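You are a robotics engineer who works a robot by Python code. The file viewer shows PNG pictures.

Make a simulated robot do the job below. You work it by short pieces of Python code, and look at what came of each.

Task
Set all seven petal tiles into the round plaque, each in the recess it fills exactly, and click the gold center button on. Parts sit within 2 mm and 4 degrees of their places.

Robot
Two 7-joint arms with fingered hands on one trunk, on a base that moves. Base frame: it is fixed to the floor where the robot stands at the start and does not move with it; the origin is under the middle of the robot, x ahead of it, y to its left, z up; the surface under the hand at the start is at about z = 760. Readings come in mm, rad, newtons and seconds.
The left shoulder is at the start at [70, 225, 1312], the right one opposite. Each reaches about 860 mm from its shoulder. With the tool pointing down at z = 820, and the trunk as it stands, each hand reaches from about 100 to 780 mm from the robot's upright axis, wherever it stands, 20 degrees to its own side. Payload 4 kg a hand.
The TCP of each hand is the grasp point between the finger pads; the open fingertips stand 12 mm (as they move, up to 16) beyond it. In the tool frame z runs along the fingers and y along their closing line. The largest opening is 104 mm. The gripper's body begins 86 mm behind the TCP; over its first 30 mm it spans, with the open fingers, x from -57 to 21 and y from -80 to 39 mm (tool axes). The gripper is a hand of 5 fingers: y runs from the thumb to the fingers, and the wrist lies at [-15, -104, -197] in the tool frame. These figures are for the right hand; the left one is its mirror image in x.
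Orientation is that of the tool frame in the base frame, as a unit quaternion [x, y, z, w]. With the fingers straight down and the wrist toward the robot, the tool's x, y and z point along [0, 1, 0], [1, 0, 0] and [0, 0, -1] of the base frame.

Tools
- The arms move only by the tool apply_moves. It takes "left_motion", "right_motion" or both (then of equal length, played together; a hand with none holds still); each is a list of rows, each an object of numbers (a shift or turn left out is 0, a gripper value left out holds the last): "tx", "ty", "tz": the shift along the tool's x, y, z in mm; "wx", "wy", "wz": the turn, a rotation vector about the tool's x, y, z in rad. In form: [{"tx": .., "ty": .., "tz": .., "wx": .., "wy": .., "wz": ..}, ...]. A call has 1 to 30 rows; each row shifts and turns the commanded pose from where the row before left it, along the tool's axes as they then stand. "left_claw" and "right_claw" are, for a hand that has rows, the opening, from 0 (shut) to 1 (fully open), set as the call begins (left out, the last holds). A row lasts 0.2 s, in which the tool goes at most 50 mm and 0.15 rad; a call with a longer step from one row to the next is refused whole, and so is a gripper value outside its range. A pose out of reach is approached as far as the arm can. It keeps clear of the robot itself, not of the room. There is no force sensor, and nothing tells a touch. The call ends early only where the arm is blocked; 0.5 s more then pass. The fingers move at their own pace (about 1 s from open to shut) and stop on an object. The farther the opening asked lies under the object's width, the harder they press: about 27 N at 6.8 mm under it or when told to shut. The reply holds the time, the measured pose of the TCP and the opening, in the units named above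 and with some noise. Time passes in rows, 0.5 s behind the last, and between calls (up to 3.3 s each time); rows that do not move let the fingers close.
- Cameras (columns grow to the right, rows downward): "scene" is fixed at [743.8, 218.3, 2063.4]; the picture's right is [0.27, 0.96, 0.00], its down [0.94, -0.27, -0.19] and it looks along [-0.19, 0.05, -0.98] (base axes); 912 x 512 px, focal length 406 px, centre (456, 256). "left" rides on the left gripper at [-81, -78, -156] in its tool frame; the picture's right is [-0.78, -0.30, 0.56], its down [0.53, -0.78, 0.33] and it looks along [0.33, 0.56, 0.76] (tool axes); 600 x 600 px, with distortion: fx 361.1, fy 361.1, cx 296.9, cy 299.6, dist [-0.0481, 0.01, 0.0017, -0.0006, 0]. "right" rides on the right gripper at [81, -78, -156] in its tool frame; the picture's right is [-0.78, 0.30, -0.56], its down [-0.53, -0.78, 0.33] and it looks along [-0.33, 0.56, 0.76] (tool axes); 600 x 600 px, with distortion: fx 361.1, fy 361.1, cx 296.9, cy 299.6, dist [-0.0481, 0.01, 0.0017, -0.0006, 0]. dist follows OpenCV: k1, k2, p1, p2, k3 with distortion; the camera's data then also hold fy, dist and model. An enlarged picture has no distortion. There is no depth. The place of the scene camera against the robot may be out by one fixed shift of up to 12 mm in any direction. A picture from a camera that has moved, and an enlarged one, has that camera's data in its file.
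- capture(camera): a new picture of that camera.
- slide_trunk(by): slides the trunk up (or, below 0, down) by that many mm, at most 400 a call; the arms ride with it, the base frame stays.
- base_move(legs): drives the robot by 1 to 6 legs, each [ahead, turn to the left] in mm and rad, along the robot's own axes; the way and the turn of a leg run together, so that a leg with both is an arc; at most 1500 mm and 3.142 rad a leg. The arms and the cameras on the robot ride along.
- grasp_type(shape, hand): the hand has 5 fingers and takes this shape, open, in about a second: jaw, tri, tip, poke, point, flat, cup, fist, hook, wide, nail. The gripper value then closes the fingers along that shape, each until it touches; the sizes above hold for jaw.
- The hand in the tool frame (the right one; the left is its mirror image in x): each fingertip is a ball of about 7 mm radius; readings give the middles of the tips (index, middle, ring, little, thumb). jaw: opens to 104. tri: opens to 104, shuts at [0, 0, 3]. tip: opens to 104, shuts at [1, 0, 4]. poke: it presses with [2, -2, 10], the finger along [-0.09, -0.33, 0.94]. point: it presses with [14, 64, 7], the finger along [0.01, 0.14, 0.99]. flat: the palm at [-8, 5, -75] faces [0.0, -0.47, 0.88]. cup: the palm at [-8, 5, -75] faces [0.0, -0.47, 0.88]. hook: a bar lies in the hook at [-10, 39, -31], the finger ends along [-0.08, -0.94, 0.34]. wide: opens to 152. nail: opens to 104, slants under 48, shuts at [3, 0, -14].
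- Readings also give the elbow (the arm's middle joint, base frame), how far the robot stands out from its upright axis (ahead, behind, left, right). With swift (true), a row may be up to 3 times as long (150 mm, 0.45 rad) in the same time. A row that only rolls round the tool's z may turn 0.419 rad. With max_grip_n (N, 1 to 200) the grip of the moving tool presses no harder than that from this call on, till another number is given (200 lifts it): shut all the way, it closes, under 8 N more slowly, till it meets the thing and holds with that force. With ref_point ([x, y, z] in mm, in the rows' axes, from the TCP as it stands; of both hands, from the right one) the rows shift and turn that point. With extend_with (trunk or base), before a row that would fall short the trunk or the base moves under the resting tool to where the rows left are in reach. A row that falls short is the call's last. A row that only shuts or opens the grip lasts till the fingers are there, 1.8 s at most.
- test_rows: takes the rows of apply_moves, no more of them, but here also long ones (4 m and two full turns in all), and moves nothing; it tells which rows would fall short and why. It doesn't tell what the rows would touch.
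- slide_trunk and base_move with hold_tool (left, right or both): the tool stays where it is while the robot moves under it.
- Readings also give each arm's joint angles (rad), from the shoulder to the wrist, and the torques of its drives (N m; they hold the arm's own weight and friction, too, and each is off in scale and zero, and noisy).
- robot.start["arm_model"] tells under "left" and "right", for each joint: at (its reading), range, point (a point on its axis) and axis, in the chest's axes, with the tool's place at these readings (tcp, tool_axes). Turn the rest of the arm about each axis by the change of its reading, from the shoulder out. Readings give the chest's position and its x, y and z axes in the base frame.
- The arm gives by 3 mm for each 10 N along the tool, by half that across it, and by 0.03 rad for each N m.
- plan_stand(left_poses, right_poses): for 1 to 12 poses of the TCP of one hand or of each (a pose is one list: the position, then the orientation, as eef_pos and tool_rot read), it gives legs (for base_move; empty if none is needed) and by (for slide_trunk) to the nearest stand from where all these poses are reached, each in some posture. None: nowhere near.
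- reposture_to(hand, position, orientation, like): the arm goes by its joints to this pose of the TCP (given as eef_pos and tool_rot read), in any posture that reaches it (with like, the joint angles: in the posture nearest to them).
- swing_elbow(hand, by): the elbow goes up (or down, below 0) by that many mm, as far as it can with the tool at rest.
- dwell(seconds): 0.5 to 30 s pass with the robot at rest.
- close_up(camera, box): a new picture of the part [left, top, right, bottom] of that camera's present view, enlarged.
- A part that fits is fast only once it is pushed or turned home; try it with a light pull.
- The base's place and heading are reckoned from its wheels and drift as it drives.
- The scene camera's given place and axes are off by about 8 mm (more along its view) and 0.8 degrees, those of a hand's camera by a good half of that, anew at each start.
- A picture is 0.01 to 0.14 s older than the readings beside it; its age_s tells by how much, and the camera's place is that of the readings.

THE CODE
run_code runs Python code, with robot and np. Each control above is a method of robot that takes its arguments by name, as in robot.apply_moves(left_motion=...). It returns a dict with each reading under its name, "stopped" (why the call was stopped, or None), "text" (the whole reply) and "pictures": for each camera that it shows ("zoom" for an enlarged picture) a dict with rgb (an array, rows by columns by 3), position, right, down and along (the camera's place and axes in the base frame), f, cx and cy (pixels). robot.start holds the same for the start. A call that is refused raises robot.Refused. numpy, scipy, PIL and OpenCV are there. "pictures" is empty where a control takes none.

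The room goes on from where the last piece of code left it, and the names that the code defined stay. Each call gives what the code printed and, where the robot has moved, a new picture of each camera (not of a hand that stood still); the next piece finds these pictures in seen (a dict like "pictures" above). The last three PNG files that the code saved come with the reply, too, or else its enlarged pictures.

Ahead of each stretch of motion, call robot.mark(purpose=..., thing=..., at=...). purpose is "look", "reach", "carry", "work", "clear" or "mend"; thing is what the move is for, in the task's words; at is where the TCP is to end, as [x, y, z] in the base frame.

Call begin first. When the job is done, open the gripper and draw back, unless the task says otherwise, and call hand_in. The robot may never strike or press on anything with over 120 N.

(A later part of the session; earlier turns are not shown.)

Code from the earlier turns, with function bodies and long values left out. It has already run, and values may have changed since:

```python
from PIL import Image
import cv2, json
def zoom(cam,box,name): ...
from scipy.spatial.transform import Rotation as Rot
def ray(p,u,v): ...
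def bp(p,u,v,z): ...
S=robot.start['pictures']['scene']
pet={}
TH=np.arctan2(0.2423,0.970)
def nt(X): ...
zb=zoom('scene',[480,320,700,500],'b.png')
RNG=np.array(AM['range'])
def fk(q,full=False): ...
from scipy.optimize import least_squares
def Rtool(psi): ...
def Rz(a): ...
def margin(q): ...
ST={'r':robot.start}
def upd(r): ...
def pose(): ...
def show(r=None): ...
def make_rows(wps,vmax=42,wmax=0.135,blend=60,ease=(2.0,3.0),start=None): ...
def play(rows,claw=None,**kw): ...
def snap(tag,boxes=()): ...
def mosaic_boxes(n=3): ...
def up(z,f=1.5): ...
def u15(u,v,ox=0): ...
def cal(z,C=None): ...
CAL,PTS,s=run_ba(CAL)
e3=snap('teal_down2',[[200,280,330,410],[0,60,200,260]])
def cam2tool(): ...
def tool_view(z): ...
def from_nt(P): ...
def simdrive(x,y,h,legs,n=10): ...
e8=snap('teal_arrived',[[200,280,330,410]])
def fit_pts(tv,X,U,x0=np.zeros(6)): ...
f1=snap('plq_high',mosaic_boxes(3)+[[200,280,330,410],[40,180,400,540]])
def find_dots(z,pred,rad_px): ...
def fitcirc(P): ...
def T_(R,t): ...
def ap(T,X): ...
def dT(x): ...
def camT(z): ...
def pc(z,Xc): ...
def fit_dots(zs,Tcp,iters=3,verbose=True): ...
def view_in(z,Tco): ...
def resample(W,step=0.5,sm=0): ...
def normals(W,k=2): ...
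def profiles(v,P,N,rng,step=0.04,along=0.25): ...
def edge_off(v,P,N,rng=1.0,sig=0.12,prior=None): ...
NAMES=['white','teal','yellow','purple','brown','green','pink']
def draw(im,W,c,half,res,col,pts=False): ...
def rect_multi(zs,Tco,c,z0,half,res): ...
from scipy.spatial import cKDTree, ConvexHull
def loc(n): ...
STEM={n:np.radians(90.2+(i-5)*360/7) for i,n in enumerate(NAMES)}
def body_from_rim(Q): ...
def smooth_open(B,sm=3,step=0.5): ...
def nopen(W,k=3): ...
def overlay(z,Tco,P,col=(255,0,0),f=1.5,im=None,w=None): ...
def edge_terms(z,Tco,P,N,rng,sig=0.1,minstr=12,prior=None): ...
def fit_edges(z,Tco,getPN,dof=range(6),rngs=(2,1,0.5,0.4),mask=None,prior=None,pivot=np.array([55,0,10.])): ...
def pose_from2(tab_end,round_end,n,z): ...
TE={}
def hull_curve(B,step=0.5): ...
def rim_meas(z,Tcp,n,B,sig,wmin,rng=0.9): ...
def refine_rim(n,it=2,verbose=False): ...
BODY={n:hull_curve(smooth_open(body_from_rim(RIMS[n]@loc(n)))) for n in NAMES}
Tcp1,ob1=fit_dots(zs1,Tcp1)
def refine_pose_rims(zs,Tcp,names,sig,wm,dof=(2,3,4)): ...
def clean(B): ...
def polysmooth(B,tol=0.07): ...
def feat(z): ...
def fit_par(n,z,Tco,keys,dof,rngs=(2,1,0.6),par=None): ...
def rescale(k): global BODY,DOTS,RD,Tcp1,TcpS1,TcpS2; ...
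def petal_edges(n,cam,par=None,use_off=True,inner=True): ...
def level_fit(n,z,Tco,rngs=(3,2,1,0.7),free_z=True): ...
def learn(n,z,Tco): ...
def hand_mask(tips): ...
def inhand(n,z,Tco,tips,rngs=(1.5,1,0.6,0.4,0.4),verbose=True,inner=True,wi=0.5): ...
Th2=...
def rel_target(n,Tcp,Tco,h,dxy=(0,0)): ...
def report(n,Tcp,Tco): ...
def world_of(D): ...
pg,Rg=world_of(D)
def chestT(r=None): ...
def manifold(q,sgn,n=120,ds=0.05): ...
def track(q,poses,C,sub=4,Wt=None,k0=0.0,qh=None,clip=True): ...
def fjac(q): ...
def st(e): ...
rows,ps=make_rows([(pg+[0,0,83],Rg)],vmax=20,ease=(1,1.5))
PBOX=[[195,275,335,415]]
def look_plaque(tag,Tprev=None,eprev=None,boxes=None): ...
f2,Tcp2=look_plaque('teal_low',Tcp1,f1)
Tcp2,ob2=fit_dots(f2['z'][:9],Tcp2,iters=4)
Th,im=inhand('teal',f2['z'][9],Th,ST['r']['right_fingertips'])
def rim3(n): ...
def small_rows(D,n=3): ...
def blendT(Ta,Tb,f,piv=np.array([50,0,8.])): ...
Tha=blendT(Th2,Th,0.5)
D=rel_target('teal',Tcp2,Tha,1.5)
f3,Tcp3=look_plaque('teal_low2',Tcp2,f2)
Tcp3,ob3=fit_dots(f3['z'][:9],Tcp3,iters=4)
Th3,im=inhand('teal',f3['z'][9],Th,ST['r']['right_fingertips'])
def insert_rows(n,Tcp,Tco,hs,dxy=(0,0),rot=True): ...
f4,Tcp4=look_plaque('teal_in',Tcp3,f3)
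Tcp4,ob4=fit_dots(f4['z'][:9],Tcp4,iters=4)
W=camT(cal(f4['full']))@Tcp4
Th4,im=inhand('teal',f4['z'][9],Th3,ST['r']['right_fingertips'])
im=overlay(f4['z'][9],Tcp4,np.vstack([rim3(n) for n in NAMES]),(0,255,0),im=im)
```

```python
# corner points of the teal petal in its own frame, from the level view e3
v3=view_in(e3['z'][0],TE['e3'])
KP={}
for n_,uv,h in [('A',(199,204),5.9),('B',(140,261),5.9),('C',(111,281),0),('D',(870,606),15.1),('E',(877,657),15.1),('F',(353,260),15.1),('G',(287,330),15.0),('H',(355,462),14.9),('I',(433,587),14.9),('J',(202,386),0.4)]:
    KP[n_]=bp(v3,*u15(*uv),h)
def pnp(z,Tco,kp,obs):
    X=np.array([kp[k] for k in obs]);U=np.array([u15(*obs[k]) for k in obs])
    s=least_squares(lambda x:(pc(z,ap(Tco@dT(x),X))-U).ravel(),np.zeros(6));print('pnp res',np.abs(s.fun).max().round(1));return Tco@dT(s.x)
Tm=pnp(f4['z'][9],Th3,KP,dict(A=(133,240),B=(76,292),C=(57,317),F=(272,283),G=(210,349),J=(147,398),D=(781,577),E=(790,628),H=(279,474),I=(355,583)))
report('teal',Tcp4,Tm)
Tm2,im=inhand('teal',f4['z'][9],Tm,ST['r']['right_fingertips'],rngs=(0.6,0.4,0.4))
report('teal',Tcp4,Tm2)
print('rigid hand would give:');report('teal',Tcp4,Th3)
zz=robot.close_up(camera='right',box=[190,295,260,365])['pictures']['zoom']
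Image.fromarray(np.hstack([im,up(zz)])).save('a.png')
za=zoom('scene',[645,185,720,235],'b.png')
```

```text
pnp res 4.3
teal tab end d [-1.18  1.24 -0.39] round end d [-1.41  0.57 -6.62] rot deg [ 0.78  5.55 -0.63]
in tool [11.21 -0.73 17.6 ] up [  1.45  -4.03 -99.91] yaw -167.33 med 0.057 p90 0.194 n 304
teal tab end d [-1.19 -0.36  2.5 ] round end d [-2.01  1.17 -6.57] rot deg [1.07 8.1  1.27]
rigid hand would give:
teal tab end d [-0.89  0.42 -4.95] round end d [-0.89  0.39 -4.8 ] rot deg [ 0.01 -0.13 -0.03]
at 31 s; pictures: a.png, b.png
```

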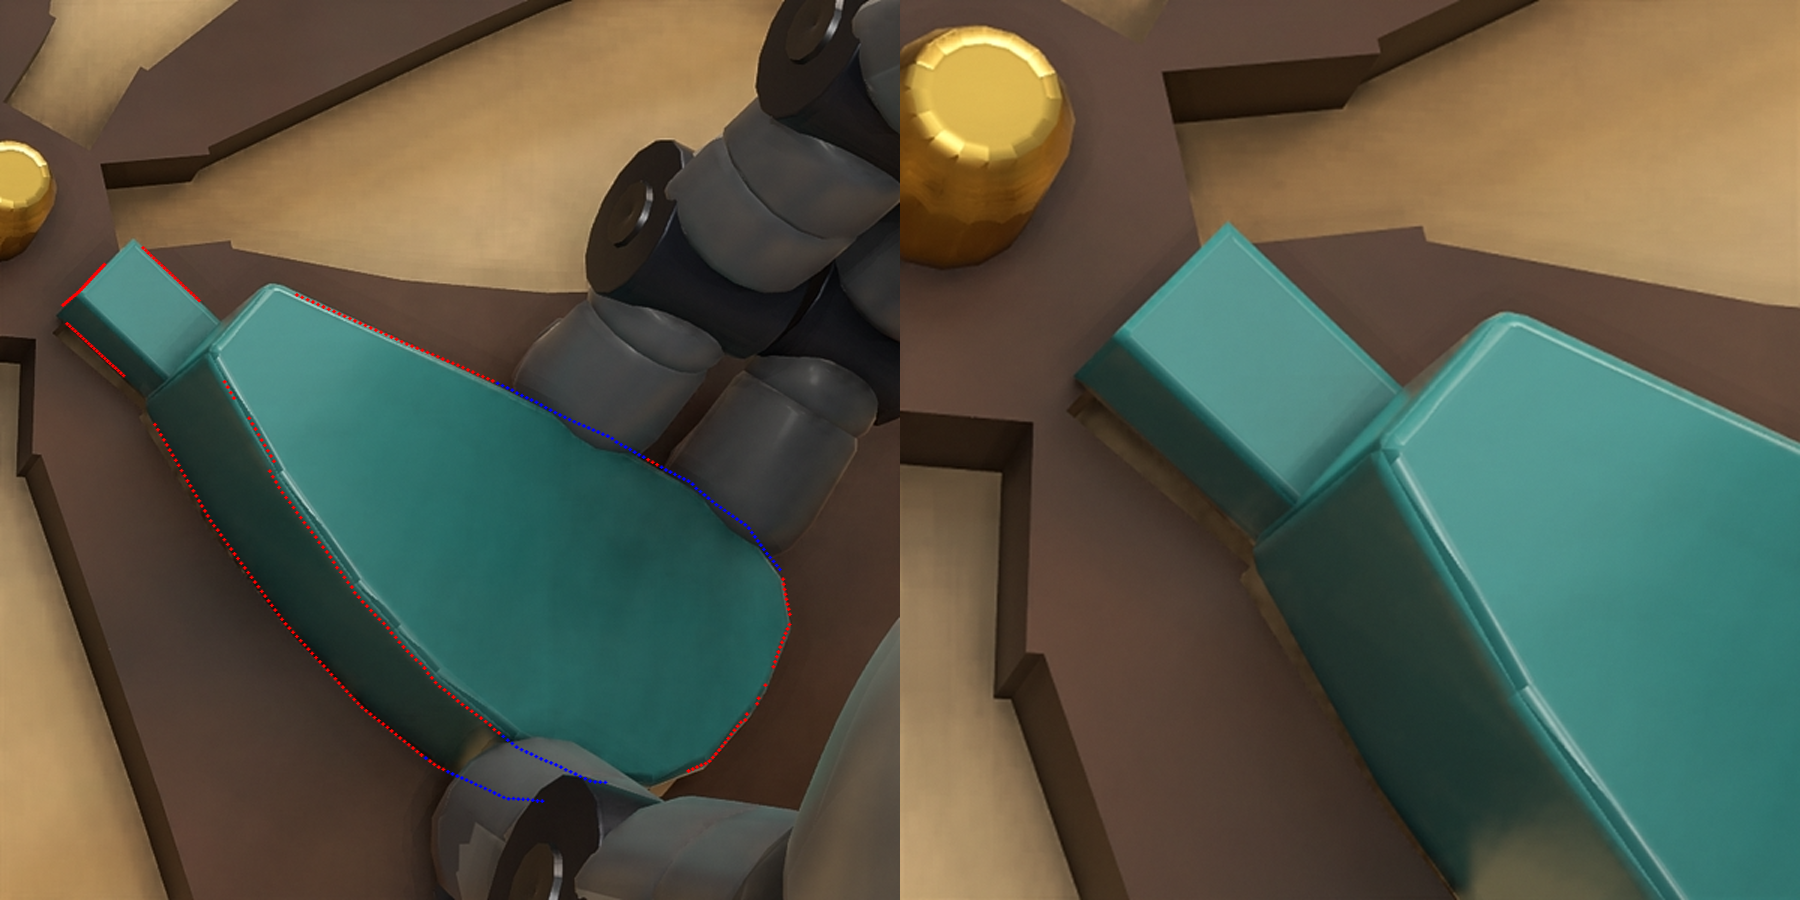

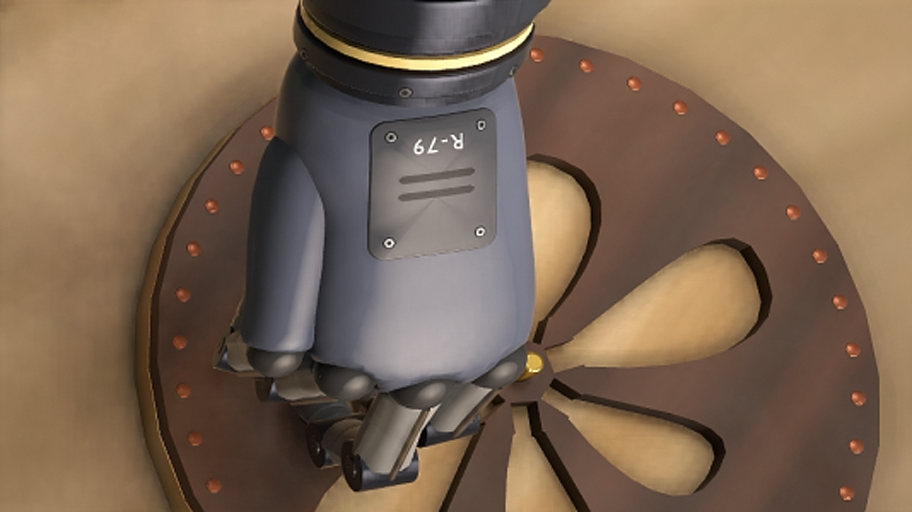

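```python
def plaque_move(n,Tcp,d,rotvec=(0,0,0),piv=(0,0,0)):
    """tool-frame motion for a shift d / turn about piv given in the recess's frame"""
    Ttc=T_(*cam2tool());Ttr=Ttc@Tcp@T_(Rz(STEM[n]),[0,0,0])
    M=T_(np.eye(3),np.array(piv,float)+d)@T_(Rot.from_rotvec(rotvec).as_matrix(),[0,0,0])@T_(np.eye(3),-np.array(piv,float))
    return Ttr@M@np.linalg.inv(Ttr)
D1=plaque_move('teal',Tcp4,np.array([1.5,-0.7,0]))
D2=plaque_move('teal',Tcp4,np.array([1.5,-0.7,0]),np.radians([0,-3.5,0]),(72,5,-6))
rows=small_rows(D1,1)+small_rows(np.linalg.inv(D1)@D2,2)
print(rows,robot.test_rows(right_motion=rows)['text'][:100])
robot.mark(purpose='work',thing='teal petal tile',at=(pose()[0]-[0,0,1]).tolist())
r=play(rows)
f5,Tcp5=look_plaque('teal_in2',Tcp4,f4,boxes=PBOX+[[190,295,260,365]])
Tcp5,ob5=fit_dots(f5['z'][:9],Tcp5,iters=4)
print('rigid hand would give:');report('teal',Tcp5,Tm)
Image.fromarray(np.hstack([up(f5['z'][9]),up(f5['z'][10])])).save('a.png')
```

```text
[{'tx': -1.2693283542626759, 'ty': -1.0434398332390682, 'tz': -0.20009708512327506, 'wx': 6.177921373279465e-18, 'wy': -1.9031402635684145e-17, 'wz': 2.5898231455593765e-18}, {'tx': 0.49151775502097195, 'ty': 0.1335154512279857, 'tz': 0.4149025671607483, 'wx': 0.007386779022918412, 'wy': -0.02962622849960894, 'wz': 0.0007828976001537463}, {'tx': 0.5036831064776826, 'ty': 0.13613274723735513, 'tz': 0.39916340367404646, 'wx': 0.007386779022918412, 'wy': -0.02962622849960894, 'wz': 0.0007828976001537463}] every row is in reach
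right fingertips at the last pose, as now bent (base frame): [[617.0, 947.0, 7
t 31.9 stopped None | pos [600.9 942.2 790.3] nt [811.33 768.49 790.3 ] psi_nt -26.3 zaxis [  1.81   8.9  -99.59]
  grip 23.4 tips [[7.8, 17.6, 4.1], [-8.2, 17.0, 2.8], [-25.4, -3.7, -64.9], [-37.5, -4.1, -70.5], [-0.5, -20.2, 3.0]]
  q [0.906, 1.845, -2.11, 1.97, 0.482, -0.981, 2.899] tq [-1.17, 8.43, 1.26, 1.18, 0.09, -0.35, -0.08] elbow nt [ 727.31  662.38 1269.  ] base [16.1, 701.1, 1.792] chest z 1233.7
dots 24 24 median res mm 0.03 max 0.08
rigid hand would give:
teal tab end d [-0.48  0.64 -3.88] round end d [-0.47  0.05 -6.3 ] rot deg [ 0.82  2.21 -0.52]
at 32 s; pictures: scene, right, a.png
```

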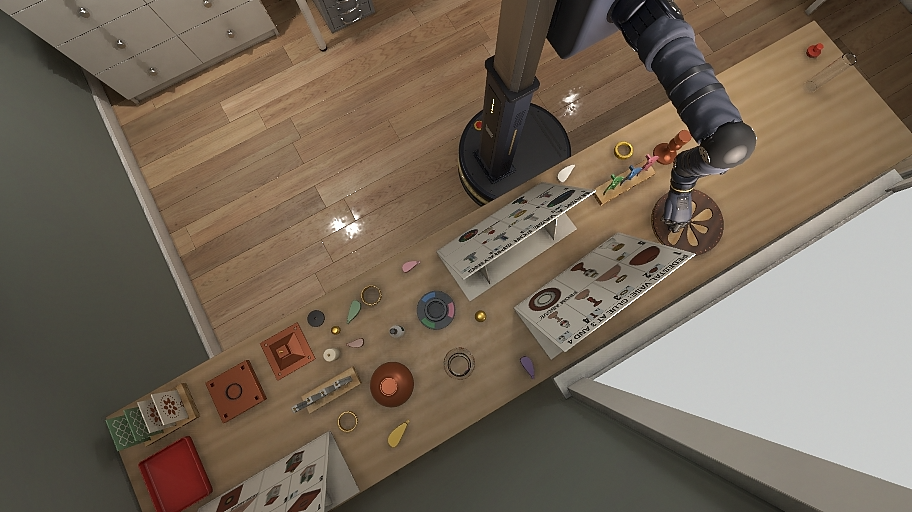

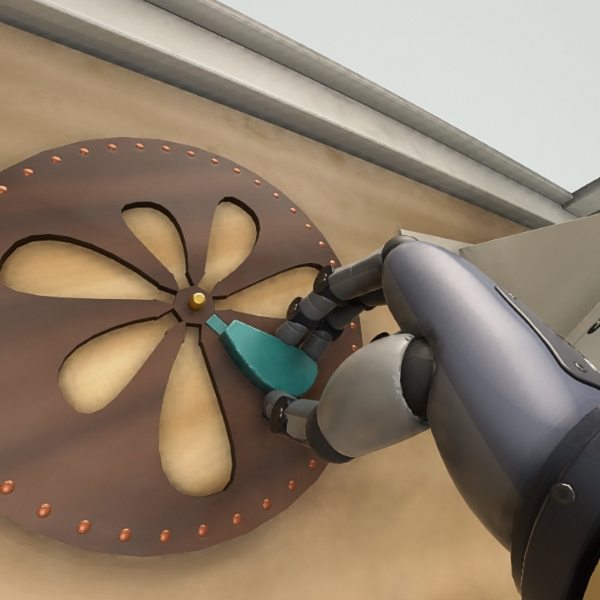

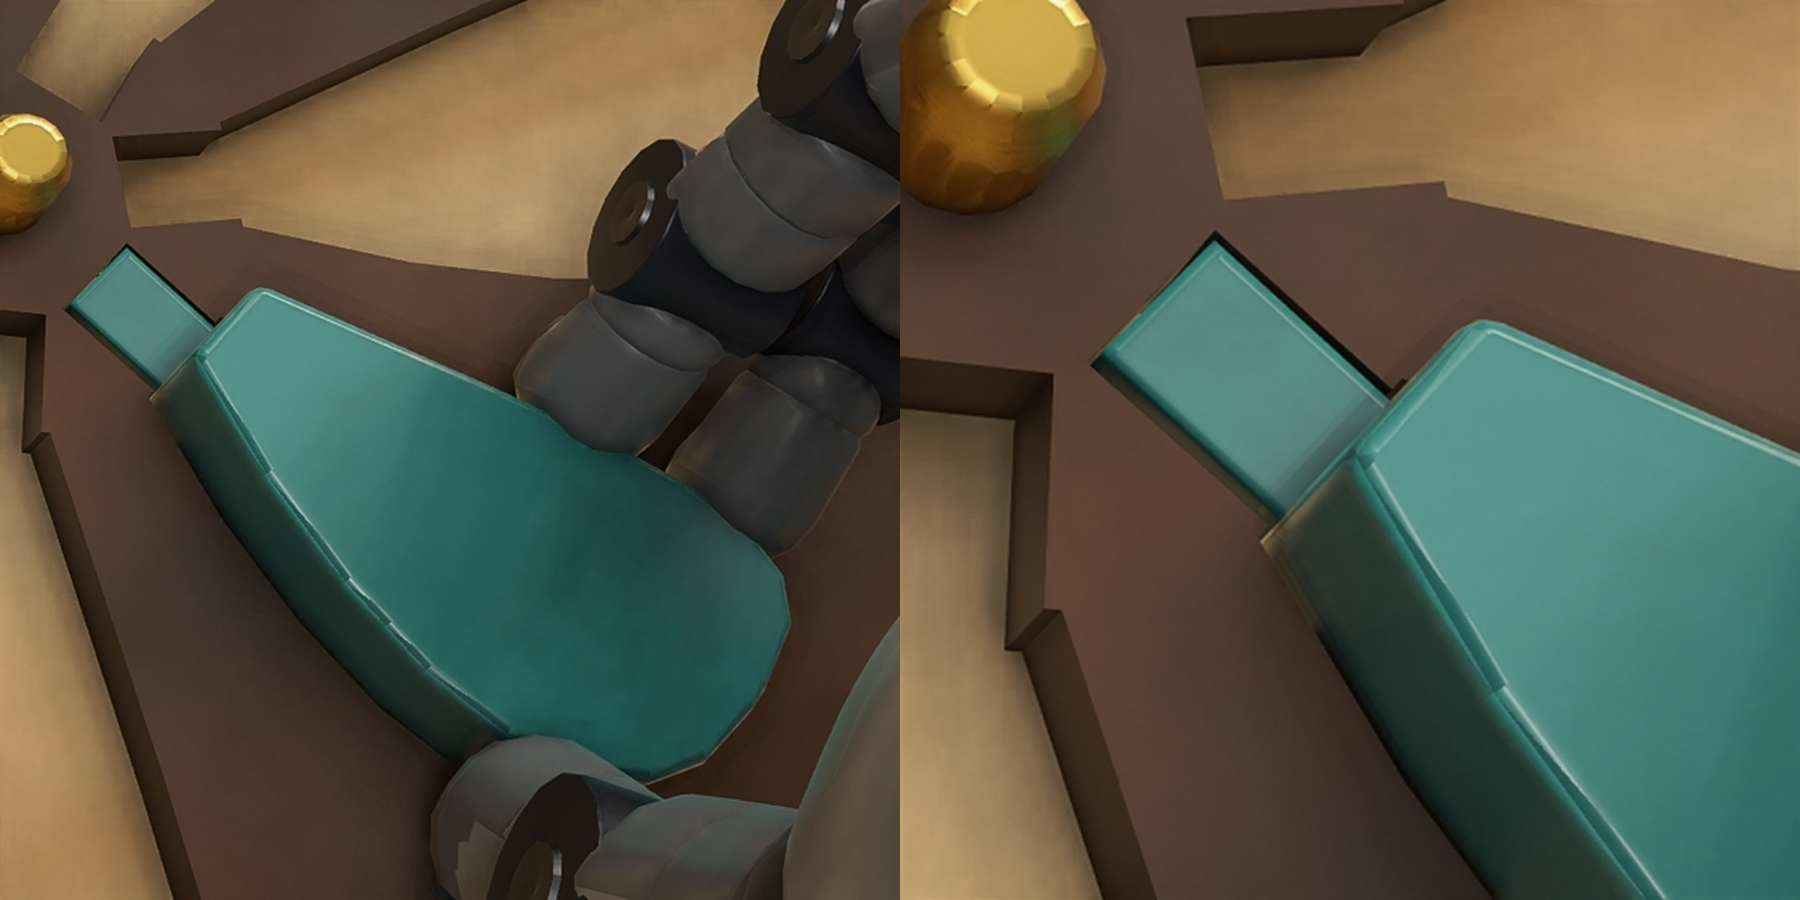

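```python
def quad(a,b,c,d,s=12):
    a,b,c,d=map(lambda x:np.array(x,float),(a,b,c,d));U,V=np.meshgrid(np.linspace(0,1,int(np.linalg.norm(b-a)/s)+2),np.linspace(0,1,int(np.linalg.norm(d-a)/s)+2))
    U=U.ravel()[:,None];V=V.ravel()[:,None];return (1-U)*(1-V)*a+U*(1-V)*b+U*V*c+(1-U)*V*d
def cyl(n,t,r,top,z0=760):
    A,Zs=np.meshgrid(np.linspace(0,2*np.pi,max(12,int(r)),endpoint=False),np.arange(top,z0,-8.));P=np.c_[n+r*np.cos(A.ravel()),t+r*np.sin(A.ravel()),Zs.ravel()]
    return np.r_[P,[[n,t,top]],np.c_[n+r/2*np.cos(A[0]),t+r/2*np.sin(A[0]),0*A[0]+top]]
def box(n0,n1,t0,t1,z0,z1):
    return np.vstack([quad((n0,t0,z1),(n1,t0,z1),(n1,t1,z1),(n0,t1,z1)),quad((n0,t0,z0),(n1,t0,z0),(n1,t1,z0),(n0,t1,z0)),quad((n0,t0,z0),(n0,t1,z0),(n0,t1,z1),(n0,t0,z1)),quad((n0,t0,z0),(n1,t0,z0),(n1,t0,z1),(n0,t0,z1)),quad((n0,t1,z0),(n1,t1,z0),(n1,t1,z1),(n0,t1,z1)),quad((n1,t0,z0),(n1,t1,z0),(n1,t1,z1),(n1,t0,z1))])
for nme,(u,v) in dict(candle=(333,355),post1=(352,380),post4=(310,403),b3a=(329,432),b3b=(200,500),roof=(290,350)).items(): print(nme,nt(bp(S,u,v,770)).round())
print('post tip',nt(PTS['p1'][0]),'b3',nt(PTS['b1'][0]),nt(PTS['b2'][0]),nt(PTS['f1'][0]))
c=cal(f1['full']);print('rack',nt(bp(c,447,548,780)),'sill edge ray',[nt(bp(c,200,170,zz)).round() for zz in (900,950,1000)])
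OBST=dict(board1=quad((507,111,762),(475,536,762),(630,542,1042),(660,117,1042)),board2=quad((788,236,762),(748,661,762),(901,669,1042),(939,245,1042)),
 board3=quad((860,-455,762),(860,-880,762),(1010,-880,1042),(1010,-455,1042)),wall=quad((1032,-600,760),(1032,1400,760),(1032,1400,1500),(1032,-600,1500),20),
 sill=box(975,1032,185,1400,940,1080),vase=cyl(846,-5,46,895),glue=np.r_[cyl(665,-125,18,850),cyl(665,-125,9,885)],bowl=np.r_[cyl(803,-210,68,795),cyl(803,-210,45,830)],
 posts=box(705,735,-480,-315,760,925),candle=cyl(658,-330,21,835),roof=cyl(600,-480,25,840),stencils=box(600,645,680,880,760,890),stick=np.r_[cyl(598,962,20,890),cyl(598,962,36,775)],
 ring=cyl(526,-141,32,782),disc=np.r_[cyl(670,15,60,774),cyl(670,15,35,795)],finial=cyl(569,-286,15,785),yring=cyl(519,843,28,780))
TREES={k:cKDTree(v) for k,v in OBST.items()}
HS=np.array([[-15,-104,-197,45],[-15,-70,-150,42],[-15,-35,-108,46],[-15,0,-72,42],[0,32,-38,21],[2,-42,-42,19],[0,-32,-15,12],[81,-78,-156,27],[45,-85,-165,18],[0,24,2,15],[0,-24,2,9],[25,0,8,12]],float)
def spheres(q,C):
    T,pts=fk(q,True);P=ap(C,pts);Tw=C@T;o=[]
    for a,b,r_,nm in ((P[1],P[3],55,'upper'),(P[3],P[5],48,'fore')):
        for s in np.linspace(0,1,8): o.append((a+(b-a)*s,r_,nm))
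    for i,(x,h) in enumerate(zip(ap(Tw,HS[:,:3]),HS)): o.append((x,h[3],'cam' if i in(7,8) else 'wrist' if i<2 else 'hand' if i<7 else 'tips'))
    return o
def clearance(q,C,skip=()):
    o=spheres(q,C);X=np.array([a[0] for a in o]);r_=np.array([a[1] for a in o]);res=[]
    for k,t in TREES.items():
        if k in skip: continue
        d=t.query(X)[0]-r_;i=d.argmin();res.append((round(d[i]),k,o[i][2]))
    return sorted(res)
def CS(n0,t0,head,zc): return T_(Rz(np.radians(head)),[n0,t0,zc])
def sim(q,wps,C,label='',skip=(),**kw):
    T=C@fk(q);rows,ps=make_rows(wps,start=(T[:3,3],T[:3,:3]),**kw);o=track(q,ps,C,sub=2)
    cl={}
    for qq,e in o:
        for d,k,w in clearance(qq,C,skip)[:3]:
            if d<cl.get(k,(999,))[0]: cl[k]=(d,w)
    qq=o[-1][0];el=ap(C,fk(qq,True)[1])[3]
    mg=np.min([np.minimum(a[0]-RNG[:,0],RNG[:,1]-a[0]) for a in o],0)
    print(f'{label:14s} rows {len(rows):2d} q',qq,'err',round(max(a[1] for a in o),1),f'marg j{mg.argmin()+1} {mg.min():.2f}','elbow',el.round(),sorted([(v[0],k,v[1]) for k,v in cl.items()])[:3])
    return qq
def Rp(psi): return Rtool(np.radians(psi))
def swing(q,dz,C=None):
    z0=fk(q,True)[1][3][2];best=q
    for sgn in (1,-1):
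        M=manifold(q,sgn,2,0.02)
        if (fk(M[-1],True)[1][3][2]-z0)*dz>0:
            last=z0
            for qq in manifold(q,sgn,200,0.02)[1:]:
                z=fk(qq,True)[1][3][2]
                if margin(qq)<-0.001 or (z-last)*dz<0: break
                best=qq;last=z
                if abs(z-z0)>=abs(dz): break
    return best
# place poses of the TCP in the scene frame
PINS=np.array([832.,879.]);PROT=np.radians(0.46)-TH
def grasp_plan(n,side):
    """side=+1: stem toward the hand camera (fingers on the +y flank); -1: round end toward it. returns G (petal frame), psi (petal frame), width"""
    B=BODY[n];P=B-0.78*nopen(B);best=None
    for a in np.radians(np.arange(-5,30,1.0)):
        ax=np.array([np.cos(a),np.sin(a)]);yv=side*np.array([-ax[1],ax[0]]);xv=-side*ax
        X=P@xv;Y=P@yv
        def reach(x0,r_,sg):
            m=np.abs(X-x0)<r_;v=sg*Y[m]+np.sqrt(r_**2-(X[m]-x0)**2);i=v.argmax();return v[i],(x0-X[m][i])/r_
        for x0 in np.arange(X.min()+16.5,X.max()-16.5,0.5):
            yi,ni=reach(x0+8.5,7,1);ym,nm=reach(x0-8.5,7,1);yt,nt_=reach(x0,8,-1)
            cost=abs(yi-ym)*0.5+10*abs(0.5*(ni+nm)+nt_)+6*abs(nt_)+3*max(abs(ni),abs(nm))
            if best is None or cost<best[0]:
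                w=(0.5*(yi+ym)-7)+(yt-8);yc=((0.5*(yi+ym)-7)-(yt-8))/2
                best=(cost,x0*xv+yc*yv,np.arctan2(yv[1],yv[0]),w,(round(yi-ym,1),round(ni,2),round(nm,2),round(nt_,2)))
    return best[1:]
for n in NAMES:
    for side in (1,-1):
        G,ps_,w,inf=grasp_plan(n,side);a=STEM[n]+PROT
        tips=np.array([[8.5,w/2+7+3],[-8.5,w/2+7+3],[0,-w/2-8-3]]);yv=np.array([np.cos(ps_),np.sin(ps_)]);xv=np.array([-yv[1],yv[0]])
        Tp=(G+tips[:,:1]*xv+tips[:,1:]*yv)@loc(n).T
        gap=[min((np.linalg.norm(BODY[m]@loc(m).T-t,axis=1).min()+0.8-r_) for m in NAMES if m!=n) for t,r_ in zip(Tp,(7,7,8))]
        Q=np.r_[BODY[n],BODY[n][:1]];cr=Q[:-1,0]*Q[1:,1]-Q[1:,0]*Q[:-1,1];com=((Q[:-1]+Q[1:])*cr[:,None]).sum(0)/(3*cr.sum())
        print(n,side,'G',G,'com',com,'psi',round(np.degrees(ps_)),'w',round(w,1),inf,'| place',(PINS+Rz(a)[:2,:2]@G).round(),round((np.degrees(ps_+a)+180)%360-180),'gap',np.round(gap,1))
```

```text
candle [ 634. -327.  770.]
post1 [ 729. -310.  770.]
post4 [ 726. -450.  770.]
b3a [ 828. -437.  770.]
b3b [ 808. -844.  770.]
roof [ 554. -436.  770.]
post tip [ 720.66 -323.88  919.38] b3 [ 911.25 -454.67  923.22] [ 865.21 -453.27  847.47] [1011.01 -444.09  763.76]
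rack [656.85 616.54 780.  ] sill edge ray [array([906., 851., 900.]), array([857., 865., 950.]), array([ 809.,  879., 1000.])]
white 1 G [69.31  3.82] com [60.4   3.28] psi 105 w 31.8 (np.float64(0.1), np.float64(0.07), np.float64(-0.08), np.float64(0.01)) | place [763. 876.] -76 gap [ 7.6 19.6 20.2]
white -1 G [69.14  4.33] com [60.4   3.28] psi -76 w 31.3 (np.float64(0.4), np.float64(0.22), np.float64(-0.19), np.float64(0.0)) | place [763. 875.] 103 gap [29.4 13.8 11.7]
teal 1 G [57.68  2.65] com [51.67  2.54] psi 105 w 27.1 (np.float64(-0.2), np.float64(0.06), np.float64(-0.09), np.float64(0.01)) | place [798. 833.] -24 gap [ 0.9  9.3 11.2]
teal -1 G [57.67  3.38] com [51.67  2.54] psi -75 w 26.5 (np.float64(0.2), np.float64(0.22), np.float64(-0.19), np.float64(0.0)) | place [798. 832.] 156 gap [20.2  7.3  2.8]
yellow 1 G [71.97  3.66] com [63.11  3.24] psi 104 w 33.3 (np.float64(-0.2), np.float64(0.04), np.float64(-0.11), np.float64(0.03)) | place [851. 809.] 26 gap [ 9.  20.7 20.7]
yellow -1 G [73.19  4.46] com [63.11  3.24] psi -75 w 32.8 (np.float64(0.3), np.float64(0.2), np.float64(-0.2), np.float64(0.01)) | place [852. 808.] -153 gap [32.  16.4 13.2]
purple 1 G [60.88  2.91] com [54.4   2.77] psi 105 w 28.7 (np.float64(-0.2), np.float64(0.06), np.float64(-0.09), np.float64(0.01)) | place [888. 855.] 79 gap [ 4.2 16.4 12.9]
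purple -1 G [61.87  3.85] com [54.4   2.77] psi -75 w 28.0 (np.float64(0.1), np.float64(0.23), np.float64(-0.19), np.float64(0.01)) | place [889. 855.] -101 gap [22.8  9.8  8.9]
brown 1 G [50.44  2.36] com [45.83  2.36] psi 106 w 24.0 (np.float64(-0.3), np.float64(0.07), np.float64(-0.09), np.float64(0.02)) | place [877. 903.] 131 gap [-1.6  6.2  8.2]
brown -1 G [50.09  3.15] com [45.83  2.36] psi -69 w 23.2 (np.float64(0.7), np.float64(0.28), np.float64(-0.31), np.float64(0.02)) | place [876. 903.] -44 gap [19.1  5.1 -1.2]
green 1 G [64.14  3.41] com [57.38  3.27] psi 106 w 30.3 (np.float64(0.0), np.float64(0.05), np.float64(-0.1), np.float64(0.03)) | place [844. 942.] -177 gap [ 5.2 16.8 18. ]
green -1 G [65.9   4.48] com [57.38  3.27] psi -74 w 29.7 (np.float64(0.1), np.float64(0.25), np.float64(-0.23), np.float64(-0.0)) | place [843. 944.] 3 gap [29.6 13.5 10. ]
pink 1 G [53.35  2.49] com [48.81  2.67] psi 107 w 25.7 (np.float64(-0.1), np.float64(0.06), np.float64(-0.1), np.float64(0.01)) | place [797. 919.] -125 gap [-0.8  6.7  9.4]
pink -1 G [54.97  3.77] com [48.81  2.67] psi -72 w 24.9 (np.float64(0.0), np.float64(0.25), np.float64(-0.25), np.float64(0.01)) | place [795. 920.] 56 gap [20.5  6.9  1.2]
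at 32 s; pictures: none, as the robot has not moved
```

```python
def line_tri(views):
    # horizontal line along t: solve n,z from pixel rays
    A=[];b=[]
    for c,(u,v) in views:
        d=nt(ray(c,u,v));o=nt(c['position']);A.append([d[2],-d[0]]);b.append(d[2]*o[0]-d[0]*o[2])
    return np.linalg.lstsq(np.array(A),np.array(b),rcond=None)[0]
print('sill front/low edge',line_tri([(cal(f1['full']),(200,173)),(cal(f2['full']),(200,120))]))
print('frame top edge',line_tri([(cal(f1['full']),(200,101)),(cal(f2['full']),(200,62))]))
PICK={}
for n in NAMES:
    W=pet[n];from scipy.spatial.distance import cdist
    Dm=cdist(W[::4],W[::4]);i,j=np.unravel_index(Dm.argmax(),Dm.shape);a,b=W[::4][i],W[::4][j];cen=W.mean(0)
    M=cv2.moments(np.float32(W));cen=np.array([M['m10'],M['m01']])/M['m00']
    if np.linalg.norm(a-cen)<np.linalg.norm(b-cen): a,b=b,a
    T=pose_from2(a,b,n,760);B=BODY[n]-0.78*nopen(BODY[n]);tr=cKDTree(W)
    Pm=np.r_[B,[[11.2,y] for y in np.arange(-3,3.1,.5)]]
    s=least_squares(lambda x:tr.query(ap(T@dT([0,0,x[0],x[1],x[2],0]),np.c_[Pm,0*Pm[:,0]])[:,:2])[0],np.zeros(3),diff_step=1e-2,x_scale=[0.02,1,1])
    T=T@dT([0,0,s.x[0],s.x[1],s.x[2],0]);PICK[n]=T_(Rz(-TH),[0,0,0])@T
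GP={(n,sd):grasp_plan(n,sd) for n in NAMES for sd in (1,-1)}
def pickS(n,sd):
    G,ps_,w,_=GP[n,sd];T=PICK[n];return np.r_[ap(T,[*G,0])[0,:2],773],(np.degrees(ps_+np.arctan2(T[1,0],T[0,0]))+150)%360-150
def placeS(n,sd):
    G,ps_,w,_=GP[n,sd];a=STEM[n]+PROT;return np.r_[PINS+Rz(a)[:2,:2]@G,786],(np.degrees(ps_+a)+180)%360-180
for n in NAMES:
    for sd in (1,-1): print(n,sd,pickS(n,sd)[0].round(),round(pickS(n,sd)[1]),'->',round(placeS(n,sd)[1]))
```

```text
sill front/low edge [1051.6   746.25]
frame top edge [1315.46  638.53]
white 1 [492. 610. 773.] 25 -> -76
white -1 [492. 611. 773.] 204 -> 103
teal 1 [ 594. -121.  773.] -26 -> -24
teal -1 [ 594. -121.  773.] 154 -> 156
yellow 1 [ 940. -274.  773.] 30 -> 26
yellow -1 [ 941. -275.  773.] -149 -> -153
purple 1 [952. 181. 773.] -86 -> 79
purple -1 [951. 181. 773.] 94 -> -101
brown 1 [ 641. -242.  773.] 171 -> 131
brown -1 [ 640. -242.  773.] -4 -> -44
green 1 [ 539. -201.  773.] -134 -> -177
green -1 [ 537. -200.  773.] 46 -> 3
pink 1 [504.   6. 773.] 7 -> -125
pink -1 [505.   4. 773.] 188 -> 56
at 32 s; pictures: none, as the robot has not moved
```

```python
print('sill', line_tri([(cal(f1['full']),(200,152)),(zb if False else S,(700,291))]), line_tri([(cal(e8['full']),(430,172)),(cal(f1['full']),(200,152))]))
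OBST['sill']=box(1005,1090,230,1400,780,860);OBST['wall']=quad((1050,-600,760),(1050,1400,760),(1050,1400,1500),(1050,-600,1500),20)
TREES={k:cKDTree(v) for k,v in OBST.items()}
q=np.array(ST['r']['right_joint angles'])
N0=168;TQ=734;ZC=1320
C=CS(N0,TQ,88.6,ZC)
T=C@fk(q);print(T[:3,3])
def carry(t0,x=470,n=440,z=915): return np.array([n,t0+x,z])
for psi in (90,120):
    q1=sim(q,[(np.array([690,930,945]),Rp(20)),(carry(TQ),Rp(psi))],C,'retreat')
    q1s=swing(q1,-250);print('   swung',q1s,ap(C,fk(q1s,True)[1])[3].round())
for nm,qq in (('out',q1),('low',q1s)):
    print('---',nm)
    for TP in (-330,):
        Cp=CS(N0,TP,90,ZC);P,psi=pickS('pink',-1)
        q2=sim(qq,[(P+[-15,0,80],Rp(psi)),(P,Rp(psi))],Cp,'pink pick')
        q3=sim(q2,[(P+[0,0,60],Rp(psi)),(carry(TP),Rp(120))],Cp,'pink carry')
        P,psi=placeS('pink',-1)
        q4=sim(q3,[(P+[-50,50,110],Rp(psi)),(P+[0,0,40],Rp(psi)),(P,Rp(psi))],C,'pink place')
        q5=sim(q4,[(P+[0,0,40],Rp(psi)),(P+[-50,50,110],Rp(psi)),(carry(TQ),Rp(55))],C,'retreat')
        for TP2 in (-300,-450,-550):
            Cp=CS(N0,TP2,90,ZC);P,psi=pickS('brown',-1)
            q6=sim(q5,[(P+[-40,20,100],Rp(psi)),(P,Rp(psi))],Cp,'brown pick%d'%TP2)
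        q7=sim(q6,[(P+[0,0,50],Rp(psi)),(P+[-40,20,100],Rp(psi)),(carry(TP2),Rp(40))],Cp,'brown carry')
        P,psi=placeS('brown',-1)
        q8=sim(q7,[(P+[-50,50,110],Rp(psi)),(P+[0,0,40],Rp(psi)),(P,Rp(psi))],C,'brown place')
```

```text
sill [1033.97  792.56] [1067.34  761.2 ]
[796.65 830.58 876.65]
retreat        rows 18 q [ 1.07  1.11 -1.69  2.03  0.4  -0.93  1.37] err 0.0 marg j7 0.12 elbow [ 685.  934. 1239.] [(37, 'stick', 'tips'), (54, 'stencils', 'tips'), (119, 'board2', 'hand')]
   swung [ 0.01 -0.    0.18  2.03  0.12 -1.4  -0.18] [398. 820. 990.]
retreat        rows 22 q [ 1.16  1.17 -1.76  1.92  0.81 -0.51  0.58] err 0.0 marg j7 0.12 elbow [ 695.  923. 1258.] [(36, 'stick', 'tips'), (54, 'stencils', 'tips'), (119, 'board2', 'hand')]
   swung [ 0.04  0.31  0.1   1.92  0.64 -1.41 -0.49] [ 497.  829. 1007.]
--- out
pink pick      rows 14 q [ 0.9   1.13 -1.85  1.46  2.32 -0.71 -2.04] err 0.0 marg j3 0.53 elbow [ 683. -139. 1217.] [(34, 'board1', 'fore'), (56, 'disc', 'hand'), (68, 'glue', 'cam')]
pink carry     rows 13 q [ 1.25  1.2  -1.88  1.94  0.76 -0.48  0.66] err 0.0 marg j3 0.41 elbow [ 694. -132. 1271.] [(35, 'board1', 'fore'), (63, 'disc', 'hand'), (73, 'glue', 'cam')]
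pink place     rows 15 q [ 0.15  1.52 -1.57  1.54 -0.92 -0.51  2.99] err 29.1 marg j7 0.01 elbow [ 723.  796. 1284.] [(38, 'stencils', 'cam'), (43, 'stick', 'hand'), (149, 'board2', 'fore')]
retreat        rows 15 q [ 0.51  0.85 -0.98  2.02  0.23 -1.56  1.55] err 0.0 marg j7 0.01 elbow [ 634.  915. 1124.] [(39, 'stick', 'hand'), (44, 'stencils', 'cam'), (160, 'board2', 'fore')]
brown pick-300 rows 16 q [-0.97  1.14 -0.45  2.01 -0.1  -1.29  2.86] err 0.0 marg j7 0.04 elbow [ 690. -339. 1224.] [(14, 'candle', 'hand'), (34, 'finial', 'hand'), (46, 'glue', 'hand')]
brown pick-450 rows 14 q [-0.24  1.21 -0.85  1.92  0.25 -1.4   2.69] err 0.0 marg j6 0.24 elbow [ 696. -398. 1190.] [(14, 'candle', 'hand'), (34, 'finial', 'hand'), (46, 'posts', 'hand')]
brown pick-550 rows 14 q [-0.03  1.04 -0.75  1.74  0.3  -1.49  2.41] err 0.0 marg j6 0.19 elbow [ 671. -470. 1140.] [(14, 'candle', 'hand'), (34, 'finial', 'hand'), (46, 'posts', 'hand')]
brown carry    rows 12 q [ 0.51  0.78 -0.96  1.99  0.22 -1.76  1.75] err 0.0 marg j6 0.17 elbow [ 614. -350. 1112.] [(16, 'candle', 'hand'), (36, 'finial', 'hand'), (46, 'posts', 'hand')]
brown place    rows 17 q [-0.2   1.32 -0.67  1.23  0.95 -1.09  2.46] err 0.0 marg j6 0.20 elbow [ 712.  787. 1226.] [(78, 'stick', 'hand'), (85, 'sill', 'hand'), (125, 'stencils', 'hand')]
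--- low
pink pick      rows 14 q [-0.09  0.6  -0.02  1.46  1.24 -1.53 -1.85] err 0.0 marg j6 0.37 elbow [ 580. -266. 1047.] [(34, 'board1', 'fore'), (56, 'disc', 'hand'), (68, 'glue', 'cam')]
pink carry     rows 13 q [ 0.01  0.33  0.12  1.94  0.66 -1.4  -0.47] err 0.0 marg j6 0.39 elbow [ 503. -236. 1009.] [(35, 'board1', 'fore'), (63, 'disc', 'hand'), (73, 'glue', 'cam')]
pink place     rows 15 q [-0.47  0.25  0.98  1.53  0.83 -0.88 -0.51] err 0.0 marg j4 0.42 elbow [ 489.  663. 1033.] [(41, 'stencils', 'cam'), (43, 'stick', 'hand'), (113, 'board1', 'upper')]
retreat        rows 15 q [ 0.03 -0.24  0.14  2.02 -0.47 -1.39  0.31] err 0.0 marg j2 0.16 elbow [ 319.  830. 1000.] [(40, 'stick', 'hand'), (49, 'stencils', 'cam'), (112, 'board1', 'upper')]
brown pick-300 rows 16 q [-0.75 -0.29  0.76  2.01 -0.25 -0.89  1.08] err 0.0 marg j2 0.00 elbow [ 311. -436. 1075.] [(14, 'candle', 'hand'), (34, 'finial', 'hand'), (46, 'glue', 'hand')]
brown pick-450 rows 14 q [-0.3  -0.29  0.76  1.92 -0.52 -1.11  0.99] err 0.0 marg j2 0.01 elbow [ 313. -462. 1010.] [(14, 'candle', 'hand'), (34, 'finial', 'hand'), (46, 'posts', 'hand')]
brown pick-550 rows 14 q [-0.06 -0.22  0.69  1.74 -0.67 -1.19  1.05] err 0.0 marg j2 0.08 elbow [ 335. -485.  995.] [(14, 'candle', 'hand'), (34, 'finial', 'hand'), (46, 'posts', 'hand')]
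brown carry    rows 12 q [ 0.07 -0.33  0.17  1.99 -0.7  -1.41  0.52] err 0.0 marg j2 0.06 elbow [ 288. -440. 1009.] [(16, 'candle', 'hand'), (36, 'finial', 'hand'), (46, 'posts', 'hand')]
brown place    rows 17 q [ 0.18  0.26  1.19  1.23 -0.67 -1.28  1.21] err 0.0 marg j2 0.07 elbow [ 500.  859. 1012.] [(64, 'stencils', 'fore'), (70, 'stick', 'fore'), (85, 'sill', 'hand')]
at 32 s; pictures: none, as the robot has not moved
```

```python
def trip(q,n,sd,TP,cin,cout,cnext,ZC=1320,via=(-30,10,100),via2=(-40,50,130),TQ=734):
    Cp=CS(N0,TP,90,ZC);C=CS(N0,TQ,90,ZC);P,psi=pickS(n,sd)
    q=sim(q,[(P+via,Rp(psi)),(P,Rp(psi))],Cp,n+' pick')
    q=sim(q,[(P+[0,0,40],Rp(psi)),(P+via,Rp(psi)),(carry(TP),Rp(cout))],Cp,n+' carry')
    P,psi=placeS(n,sd)
    q=sim(q,[(P+via2,Rp(psi)),(P+[0,0,40],Rp(psi)),(P,Rp(psi))],C,n+' place')
    q=sim(q,[(P+[0,0,40],Rp(psi)),(P+via2,Rp(psi)),(carry(TQ),Rp(cnext))],C,n+' retreat')
    return q
q=np.array(ST['r']['right_joint angles']);C=CS(N0,TQ,88.6,ZC)
for sd,c0_,c1_ in ((1,50,10),(-1,120,120)):
    print('=== pink',sd)
    q1=sim(q,[(np.array([690,930,950]),Rp(10)),(carry(TQ),Rp(c0_))],C,'retreat')
    q1=swing(q1,1040-ap(C,fk(q1,True)[1])[3][2]);print('   swung',q1,ap(C,fk(q1,True)[1])[3].round())
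    q2=trip(q1,'pink',sd,-420,c0_,c1_,30)
    q3=trip(q2,'brown',-1,-560,30,20,40)
    q4=trip(q3,'green',-1,-560,40,45,40)
    q5=trip(q4,'yellow',1,-500,40,40,40,via=(-60,30,170))
    q6=trip(q5,'white',1,200,40,20,60,via=(-30,10,100))
```

```text
[ 1.09  0.91 -1.69  2.01  0.46 -1.5   1.99] err 0.0 marg j7 0.12 elbow [ 647.  985. 1216.] [(42, 'stick', 'tips'), (58, 'stencils', 'tips'), (120, 'board2', 'hand')]
   swung [ 0.19  0.53 -0.51  2.01 -0.04 -1.67  1.21] [ 556.  866. 1040.]
pink pick      rows 11 q [ 0.05  0.35 -0.36  1.58 -0.28 -1.65  1.78] err 0.0 marg j6 0.08 elbow [ 501. -315. 1009.] [(62, 'disc', 'hand'), (69, 'board1', 'tips'), (77, 'ring', 'hand')]
pink carry     rows  7 q [ 0.23  0.16 -0.3   1.82 -0.48 -2.01  1.45] err 0.0 marg j6 0.00 elbow [ 438. -258. 1006.] [(67, 'disc', 'hand'), (70, 'board1', 'tips'), (83, 'ring', 'hand')]
pink place     rows 24 q [ 0.62  0.45  1.68  0.84 -1.17 -1.73  2.32] err 0.0 marg j6 0.00 elbow [ 554.  970. 1084.] [(54, 'stick', 'tips'), (100, 'sill', 'cam'), (100, 'stencils', 'hand')]
pink retreat   rows 27 q [ 0.1  -0.37  0.17  1.94 -0.84 -1.45  0.68] err 0.0 marg j2 0.00 elbow [ 276.  855. 1015.] [(56, 'stick', 'tips'), (100, 'stencils', 'hand'), (107, 'sill', 'cam')]
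brown pick     rows 11 q [-0.05 -0.2   0.67  1.72 -0.68 -1.21  1.07] err 0.0 marg j2 0.03 elbow [ 341. -490.  994.] [(14, 'candle', 'hand'), (34, 'finial', 'hand'), (46, 'posts', 'hand')]
brown carry    rows 11 q [ 0.15 -0.4   0.18  1.88 -0.95 -1.51  0.85] err 0.0 marg j2 0.00 elbow [ 268. -426. 1021.] [(16, 'candle', 'hand'), (36, 'finial', 'hand'), (46, 'posts', 'hand')]
brown place    rows 18 q [ 0.15  0.27  1.21  1.24 -0.65 -1.28  1.21] err 0.0 marg j2 0.01 elbow [ 500.  859. 1012.] [(64, 'stencils', 'fore'), (70, 'stick', 'fore'), (85, 'sill', 'hand')]
brown retreat  rows 18 q [ 0.06 -0.32  0.16  1.99 -0.7  -1.42  0.54] err 0.0 marg j2 0.08 elbow [ 293.  843. 1007.] [(68, 'stencils', 'fore'), (74, 'stick', 'fore'), (85, 'sill', 'hand')]
green pick     rows  8 q [-0.31 -0.13  0.37  1.87 -0.29 -0.94  0.48] err 0.0 marg j2 0.09 elbow [ 357. -571. 1001.] [(-2, 'ring', 'tips'), (46, 'finial', 'hand'), (79, 'glue', 'hand')]
green carry    rows  8 q [ 0.04 -0.28  0.15  2.01 -0.61 -1.42  0.47] err 0.0 marg j2 0.12 elbow [ 305. -456. 1003.] [(-2, 'ring', 'tips'), (53, 'finial', 'hand'), (79, 'glue', 'hand')]
green place    rows 16 q [-0.1   0.16  1.08  1.49 -0.15 -1.01  0.53] err 0.0 marg j2 0.13 elbow [464. 781. 998.] [(51, 'stencils', 'fore'), (78, 'stick', 'fore'), (109, 'sill', 'hand')]
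green retreat  rows 16 q [ 0.06 -0.31  0.15  1.99 -0.69 -1.43  0.55] err 0.0 marg j2 0.09 elbow [ 296.  843. 1006.] [(58, 'stencils', 'fore'), (84, 'stick', 'fore'), (109, 'sill', 'hand')]
yellow pick    rows 19 q [-0.07  0.52  1.11  0.94  0.44 -0.76 -0.25] err 0.0 marg j2 0.11 elbow [ 573. -441. 1043.] [(26, 'glue', 'tips'), (28, 'posts', 'fore'), (37, 'bowl', 'tips')]
yellow carry   rows 19 q [ 0.06 -0.3   0.14  1.99 -0.69 -1.44  0.55] err 0.0 marg j2 0.10 elbow [ 299. -392. 1006.] [(25, 'glue', 'tips'), (34, 'posts', 'fore'), (47, 'bowl', 'tips')]
yellow place   rows 18 q [-0.53  0.2   1.18  1.46  0.64 -0.8  -0.12] err 0.0 marg j2 0.11 elbow [ 476.  649. 1040.] [(27, 'stick', 'tips'), (66, 'board2', 'wrist'), (67, 'stencils', 'hand')]
yellow retreat rows 18 q [ 0.06 -0.29  0.14  1.99 -0.68 -1.44  0.56] err 0.0 marg j2 0.11 elbow [ 301.  842. 1005.] [(29, 'stick', 'tips'), (68, 'board2', 'wrist'), (68, 'stencils', 'hand')]
white pick     rows  7 q [-0.1  -0.26  0.28  1.71 -0.73 -1.12  0.95] err 0.0 marg j2 0.06 elbow [314. 257. 999.] [(20, 'board1', 'hand'), (76, 'stencils', 'hand'), (173, 'yring', 'tips')]
white carry    rows  7 q [ 0.14 -0.39  0.17  1.88 -0.94 -1.52  0.85] err 0.0 marg j2 0.01 elbow [ 270.  334. 1020.] [(22, 'board1', 'hand'), (76, 'stencils', 'hand'), (173, 'yring', 'tips')]
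white place    rows 19 q [ 0.21  0.04  1.27  1.48 -0.83 -1.61  1.6 ] err 0.0 marg j2 0.01 elbow [427. 877. 999.] [(35, 'stick', 'tips'), (52, 'stencils', 'hand'), (161, 'board2', 'hand')]
white retreat  rows 24 q [ 0.   -0.16  0.13  2.05 -0.36 -1.41  0.28] err 0.0 marg j6 0.06 elbow [343. 825. 994.] [(39, 'stick', 'tips'), (53, 'stencils', 'hand'), (162, 'board2', 'hand')]
=== pink -1
retreat        rows 22 q [ 1.19  1.17 -1.8   1.92  0.8  -0.5   0.6 ] err 0.0 marg j4 0.12 elbow [ 694.  925. 1262.] [(40, 'stick', 'tips'), (58, 'stencils', 'tips'), (120, 'board2', 'hand')]
   swung [ 0.04  0.55 -0.09  1.92  0.76 -1.24 -0.29] [ 567.  826. 1039.]
pink pick      rows 14 q [ 0.27  0.65 -0.34  1.13  1.37 -1.45 -1.87] err 0.0 marg j6 0.45 elbow [ 588. -260. 1069.] [(34, 'board1', 'fore'), (56, 'disc', 'hand'), (68, 'glue', 'cam')]
pink carry     rows 14 q [ 0.01  0.59 -0.08  1.94  0.78 -1.21 -0.26] err 0.0 marg j6 0.47 elbow [ 576. -328. 1046.] [(35, 'board1', 'fore'), (63, 'disc', 'hand'), (73, 'glue', 'cam')]
pink place     rows 16 q [-0.68  0.39  0.8   1.53  0.93 -0.68 -0.3 ] err 0.0 marg j4 0.39 elbow [ 531.  625. 1078.] [(41, 'stencils', 'cam'), (55, 'stick', 'hand'), (72, 'board1', 'upper')]
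pink retreat   rows 16 q [ 0.08 -0.09 -0.05  1.94 -0.65 -1.66  0.9 ] err 0.0 marg j4 0.29 elbow [362. 851. 994.] [(49, 'stencils', 'cam'), (53, 'stick', 'hand'), (74, 'board1', 'upper')]
brown pick     rows 11 q [-0.17  0.    0.45  1.72 -0.54 -1.35  1.28] err 0.0 marg j2 0.31 elbow [ 402. -528.  992.] [(14, 'candle', 'hand'), (34, 'finial', 'hand'), (46, 'posts', 'hand')]
brown carry    rows 11 q [ 0.13 -0.14 -0.03  1.88 -0.75 -1.72  1.03] err 0.0 marg j2 0.26 elbow [ 347. -429.  998.] [(16, 'candle', 'hand'), (36, 'finial', 'hand'), (46, 'posts', 'hand')]
brown place    rows 18 q [ 0.02  0.33  1.04  1.24 -0.48 -1.36  1.34] err 0.0 marg j6 0.20 elbow [ 517.  819. 1014.] [(63, 'stencils', 'fore'), (82, 'stick', 'fore'), (85, 'sill', 'hand')]
brown retreat  rows 18 q [ 0.05 -0.04 -0.04  1.99 -0.54 -1.59  0.78] err 0.0 marg j6 0.21 elbow [378. 839. 992.] [(67, 'stencils', 'fore'), (85, 'sill', 'hand'), (86, 'stick', 'fore')]
green pick     rows  8 q [-0.37  0.12  0.16  1.87 -0.28 -1.02  0.8 ] err 0.0 marg j2 0.37 elbow [ 437. -591. 1008.] [(-2, 'ring', 'tips'), (46, 'finial', 'hand'), (79, 'glue', 'hand')]
green carry    rows  8 q [ 0.03 -0.   -0.05  2.01 -0.46 -1.57  0.73] err 0.0 marg j4 0.37 elbow [ 392. -460.  991.] [(-2, 'ring', 'tips'), (53, 'finial', 'hand'), (79, 'glue', 'hand')]
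green place    rows 16 q [-0.27  0.27  0.9   1.49 -0.06 -1.03  0.77] err 0.0 marg j4 0.38 elbow [ 496.  734. 1014.] [(57, 'stencils', 'fore'), (85, 'stick', 'hand'), (109, 'sill', 'hand')]
green retreat  rows 16 q [ 0.05 -0.02 -0.06  1.99 -0.52 -1.6   0.79] err 0.0 marg j2 0.38 elbow [384. 840. 991.] [(64, 'stencils', 'fore'), (85, 'stick', 'hand'), (109, 'sill', 'hand')]
yellow pick    rows 19 q [-0.21  0.6   0.9   0.94  0.58 -0.69 -0.05] err 0.0 marg j4 0.38 elbow [ 591. -473. 1059.] [(26, 'glue', 'tips'), (36, 'posts', 'fore'), (37, 'bowl', 'tips')]
yellow carry   rows 19 q [ 0.05 -0.   -0.07  1.99 -0.51 -1.61  0.81] err 0.0 marg j4 0.38 elbow [ 390. -394.  991.] [(25, 'glue', 'tips'), (41, 'posts', 'fore'), (47, 'bowl', 'tips')]
yellow place   rows 18 q [-0.75  0.31  0.95  1.46  0.68 -0.64  0.19] err 0.0 marg j4 0.23 elbow [ 511.  602. 1086.] [(27, 'stick', 'tips'), (63, 'board1', 'fore'), (66, 'board2', 'wrist')]
yellow retreat rows 18 q [ 0.05  0.01 -0.08  1.99 -0.5  -1.62  0.83] err 0.0 marg j4 0.23 elbow [396. 840. 991.] [(29, 'stick', 'tips'), (64, 'board1', 'fore'), (68, 'board2', 'wrist')]
white pick     rows  7 q [-0.14  0.01  0.02  1.71 -0.58 -1.3   1.2 ] err 0.0 marg j2 0.37 elbow [398. 243. 991.] [(20, 'board1', 'hand'), (76, 'stencils', 'hand'), (173, 'yring', 'tips')]
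white carry    rows  7 q [ 0.13 -0.1  -0.06  1.88 -0.72 -1.75  1.06] err 0.0 marg j6 0.26 elbow [358. 332. 997.] [(22, 'board1', 'hand'), (76, 'stencils', 'hand'), (173, 'yring', 'tips')]
white place    rows 19 q [ 0.16  0.06  1.21  1.48 -0.77 -1.65  1.64] err 0.0 marg j6 0.01 elbow [432. 863. 997.] [(35, 'stick', 'tips'), (52, 'stencils', 'hand'), (161, 'board2', 'hand')]
white retreat  rows 24 q [-0.01 -0.06  0.07  2.05 -0.32 -1.44  0.38] err 0.0 marg j6 0.00 elbow [373. 822. 990.] [(39, 'stick', 'tips'), (53, 'stencils', 'hand'), (162, 'board2', 'hand')]
at 32 s; pictures: none, as the robot has not moved
```

```python
robot.mark(purpose='clear',thing='teal petal tile',at=(pose()[0]+[0,0,85]).tolist())
r=play([dict()],claw=39/104)
f6,Tcp6=look_plaque('teal_open',Tcp5,f5,boxes=PBOX+[[190,295,260,365]])
r=upd(robot.slide_trunk(by=87));show()
f7,Tcp7=look_plaque('teal_up',Tcp6,f6,boxes=[[150,330,270,450]])
Tcp6,_=fit_dots(f6['z'][:9],Tcp6,iters=4);Tcp7,_=fit_dots(f7['z'][:9],Tcp7,iters=4)
W=camT(cal(f7['full']))@Tcp7;print(W[:3,3],W[:3,2]*100)
Image.fromarray(np.hstack([up(f6['z'][9]),up(f7['z'][9])])).save('a.png')
```

```text
t 33.4 stopped None | pos [598.4 941.  791. ] nt [808.61 767.93 791.  ] psi_nt -26.3 zaxis [  1.81   8.9  -99.59]
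  grip 41.2 tips [[8.8, 27.3, 3.8], [-8.8, 26.7, 3.0], [-25.5, -5.6, -57.0], [-36.7, -8.1, -62.3], [0.4, -28.1, 2.9]]
  q [0.906, 1.843, -2.11, 1.974, 0.483, -0.983, 2.901] tq [-1.18, 8.53, 1.83, 0.01, -0.1, -0.76, 0.07] elbow nt [ 727.31  662.38 1269.  ] base [16.1, 701.1, 1.792] chest z 1233.7
t 35.0 stopped None | pos [598.5 940.9 875.6] nt [808.68 767.81 875.6 ] psi_nt -26.4 zaxis [  1.57   9.21 -99.56]
  grip 40.5 tips [[8.8, 27.3, 3.8], [-8.7, 26.7, 4.4], [-24.8, -7.2, -55.9], [-36.4, -8.6, -61.9], [0.4, -28.1, 2.9]]
  q [0.909, 1.845, -2.115, 1.972, 0.482, -0.977, 2.901] tq [-0.93, 9.62, 2.08, 0.44, -0.18, -0.91, 0.0] elbow nt [ 730.83  662.85 1357.6 ] base [16.1, 701.1, 1.792] chest z 1319.1
dots 24 24 median res mm 0.02 max 0.08
dots 32 33 median res mm 0.018 max 0.1
[624.59 999.05 779.02] [ -0.13   0.04 100.  ]
at 35 s; pictures: scene, right, left, a.png
```

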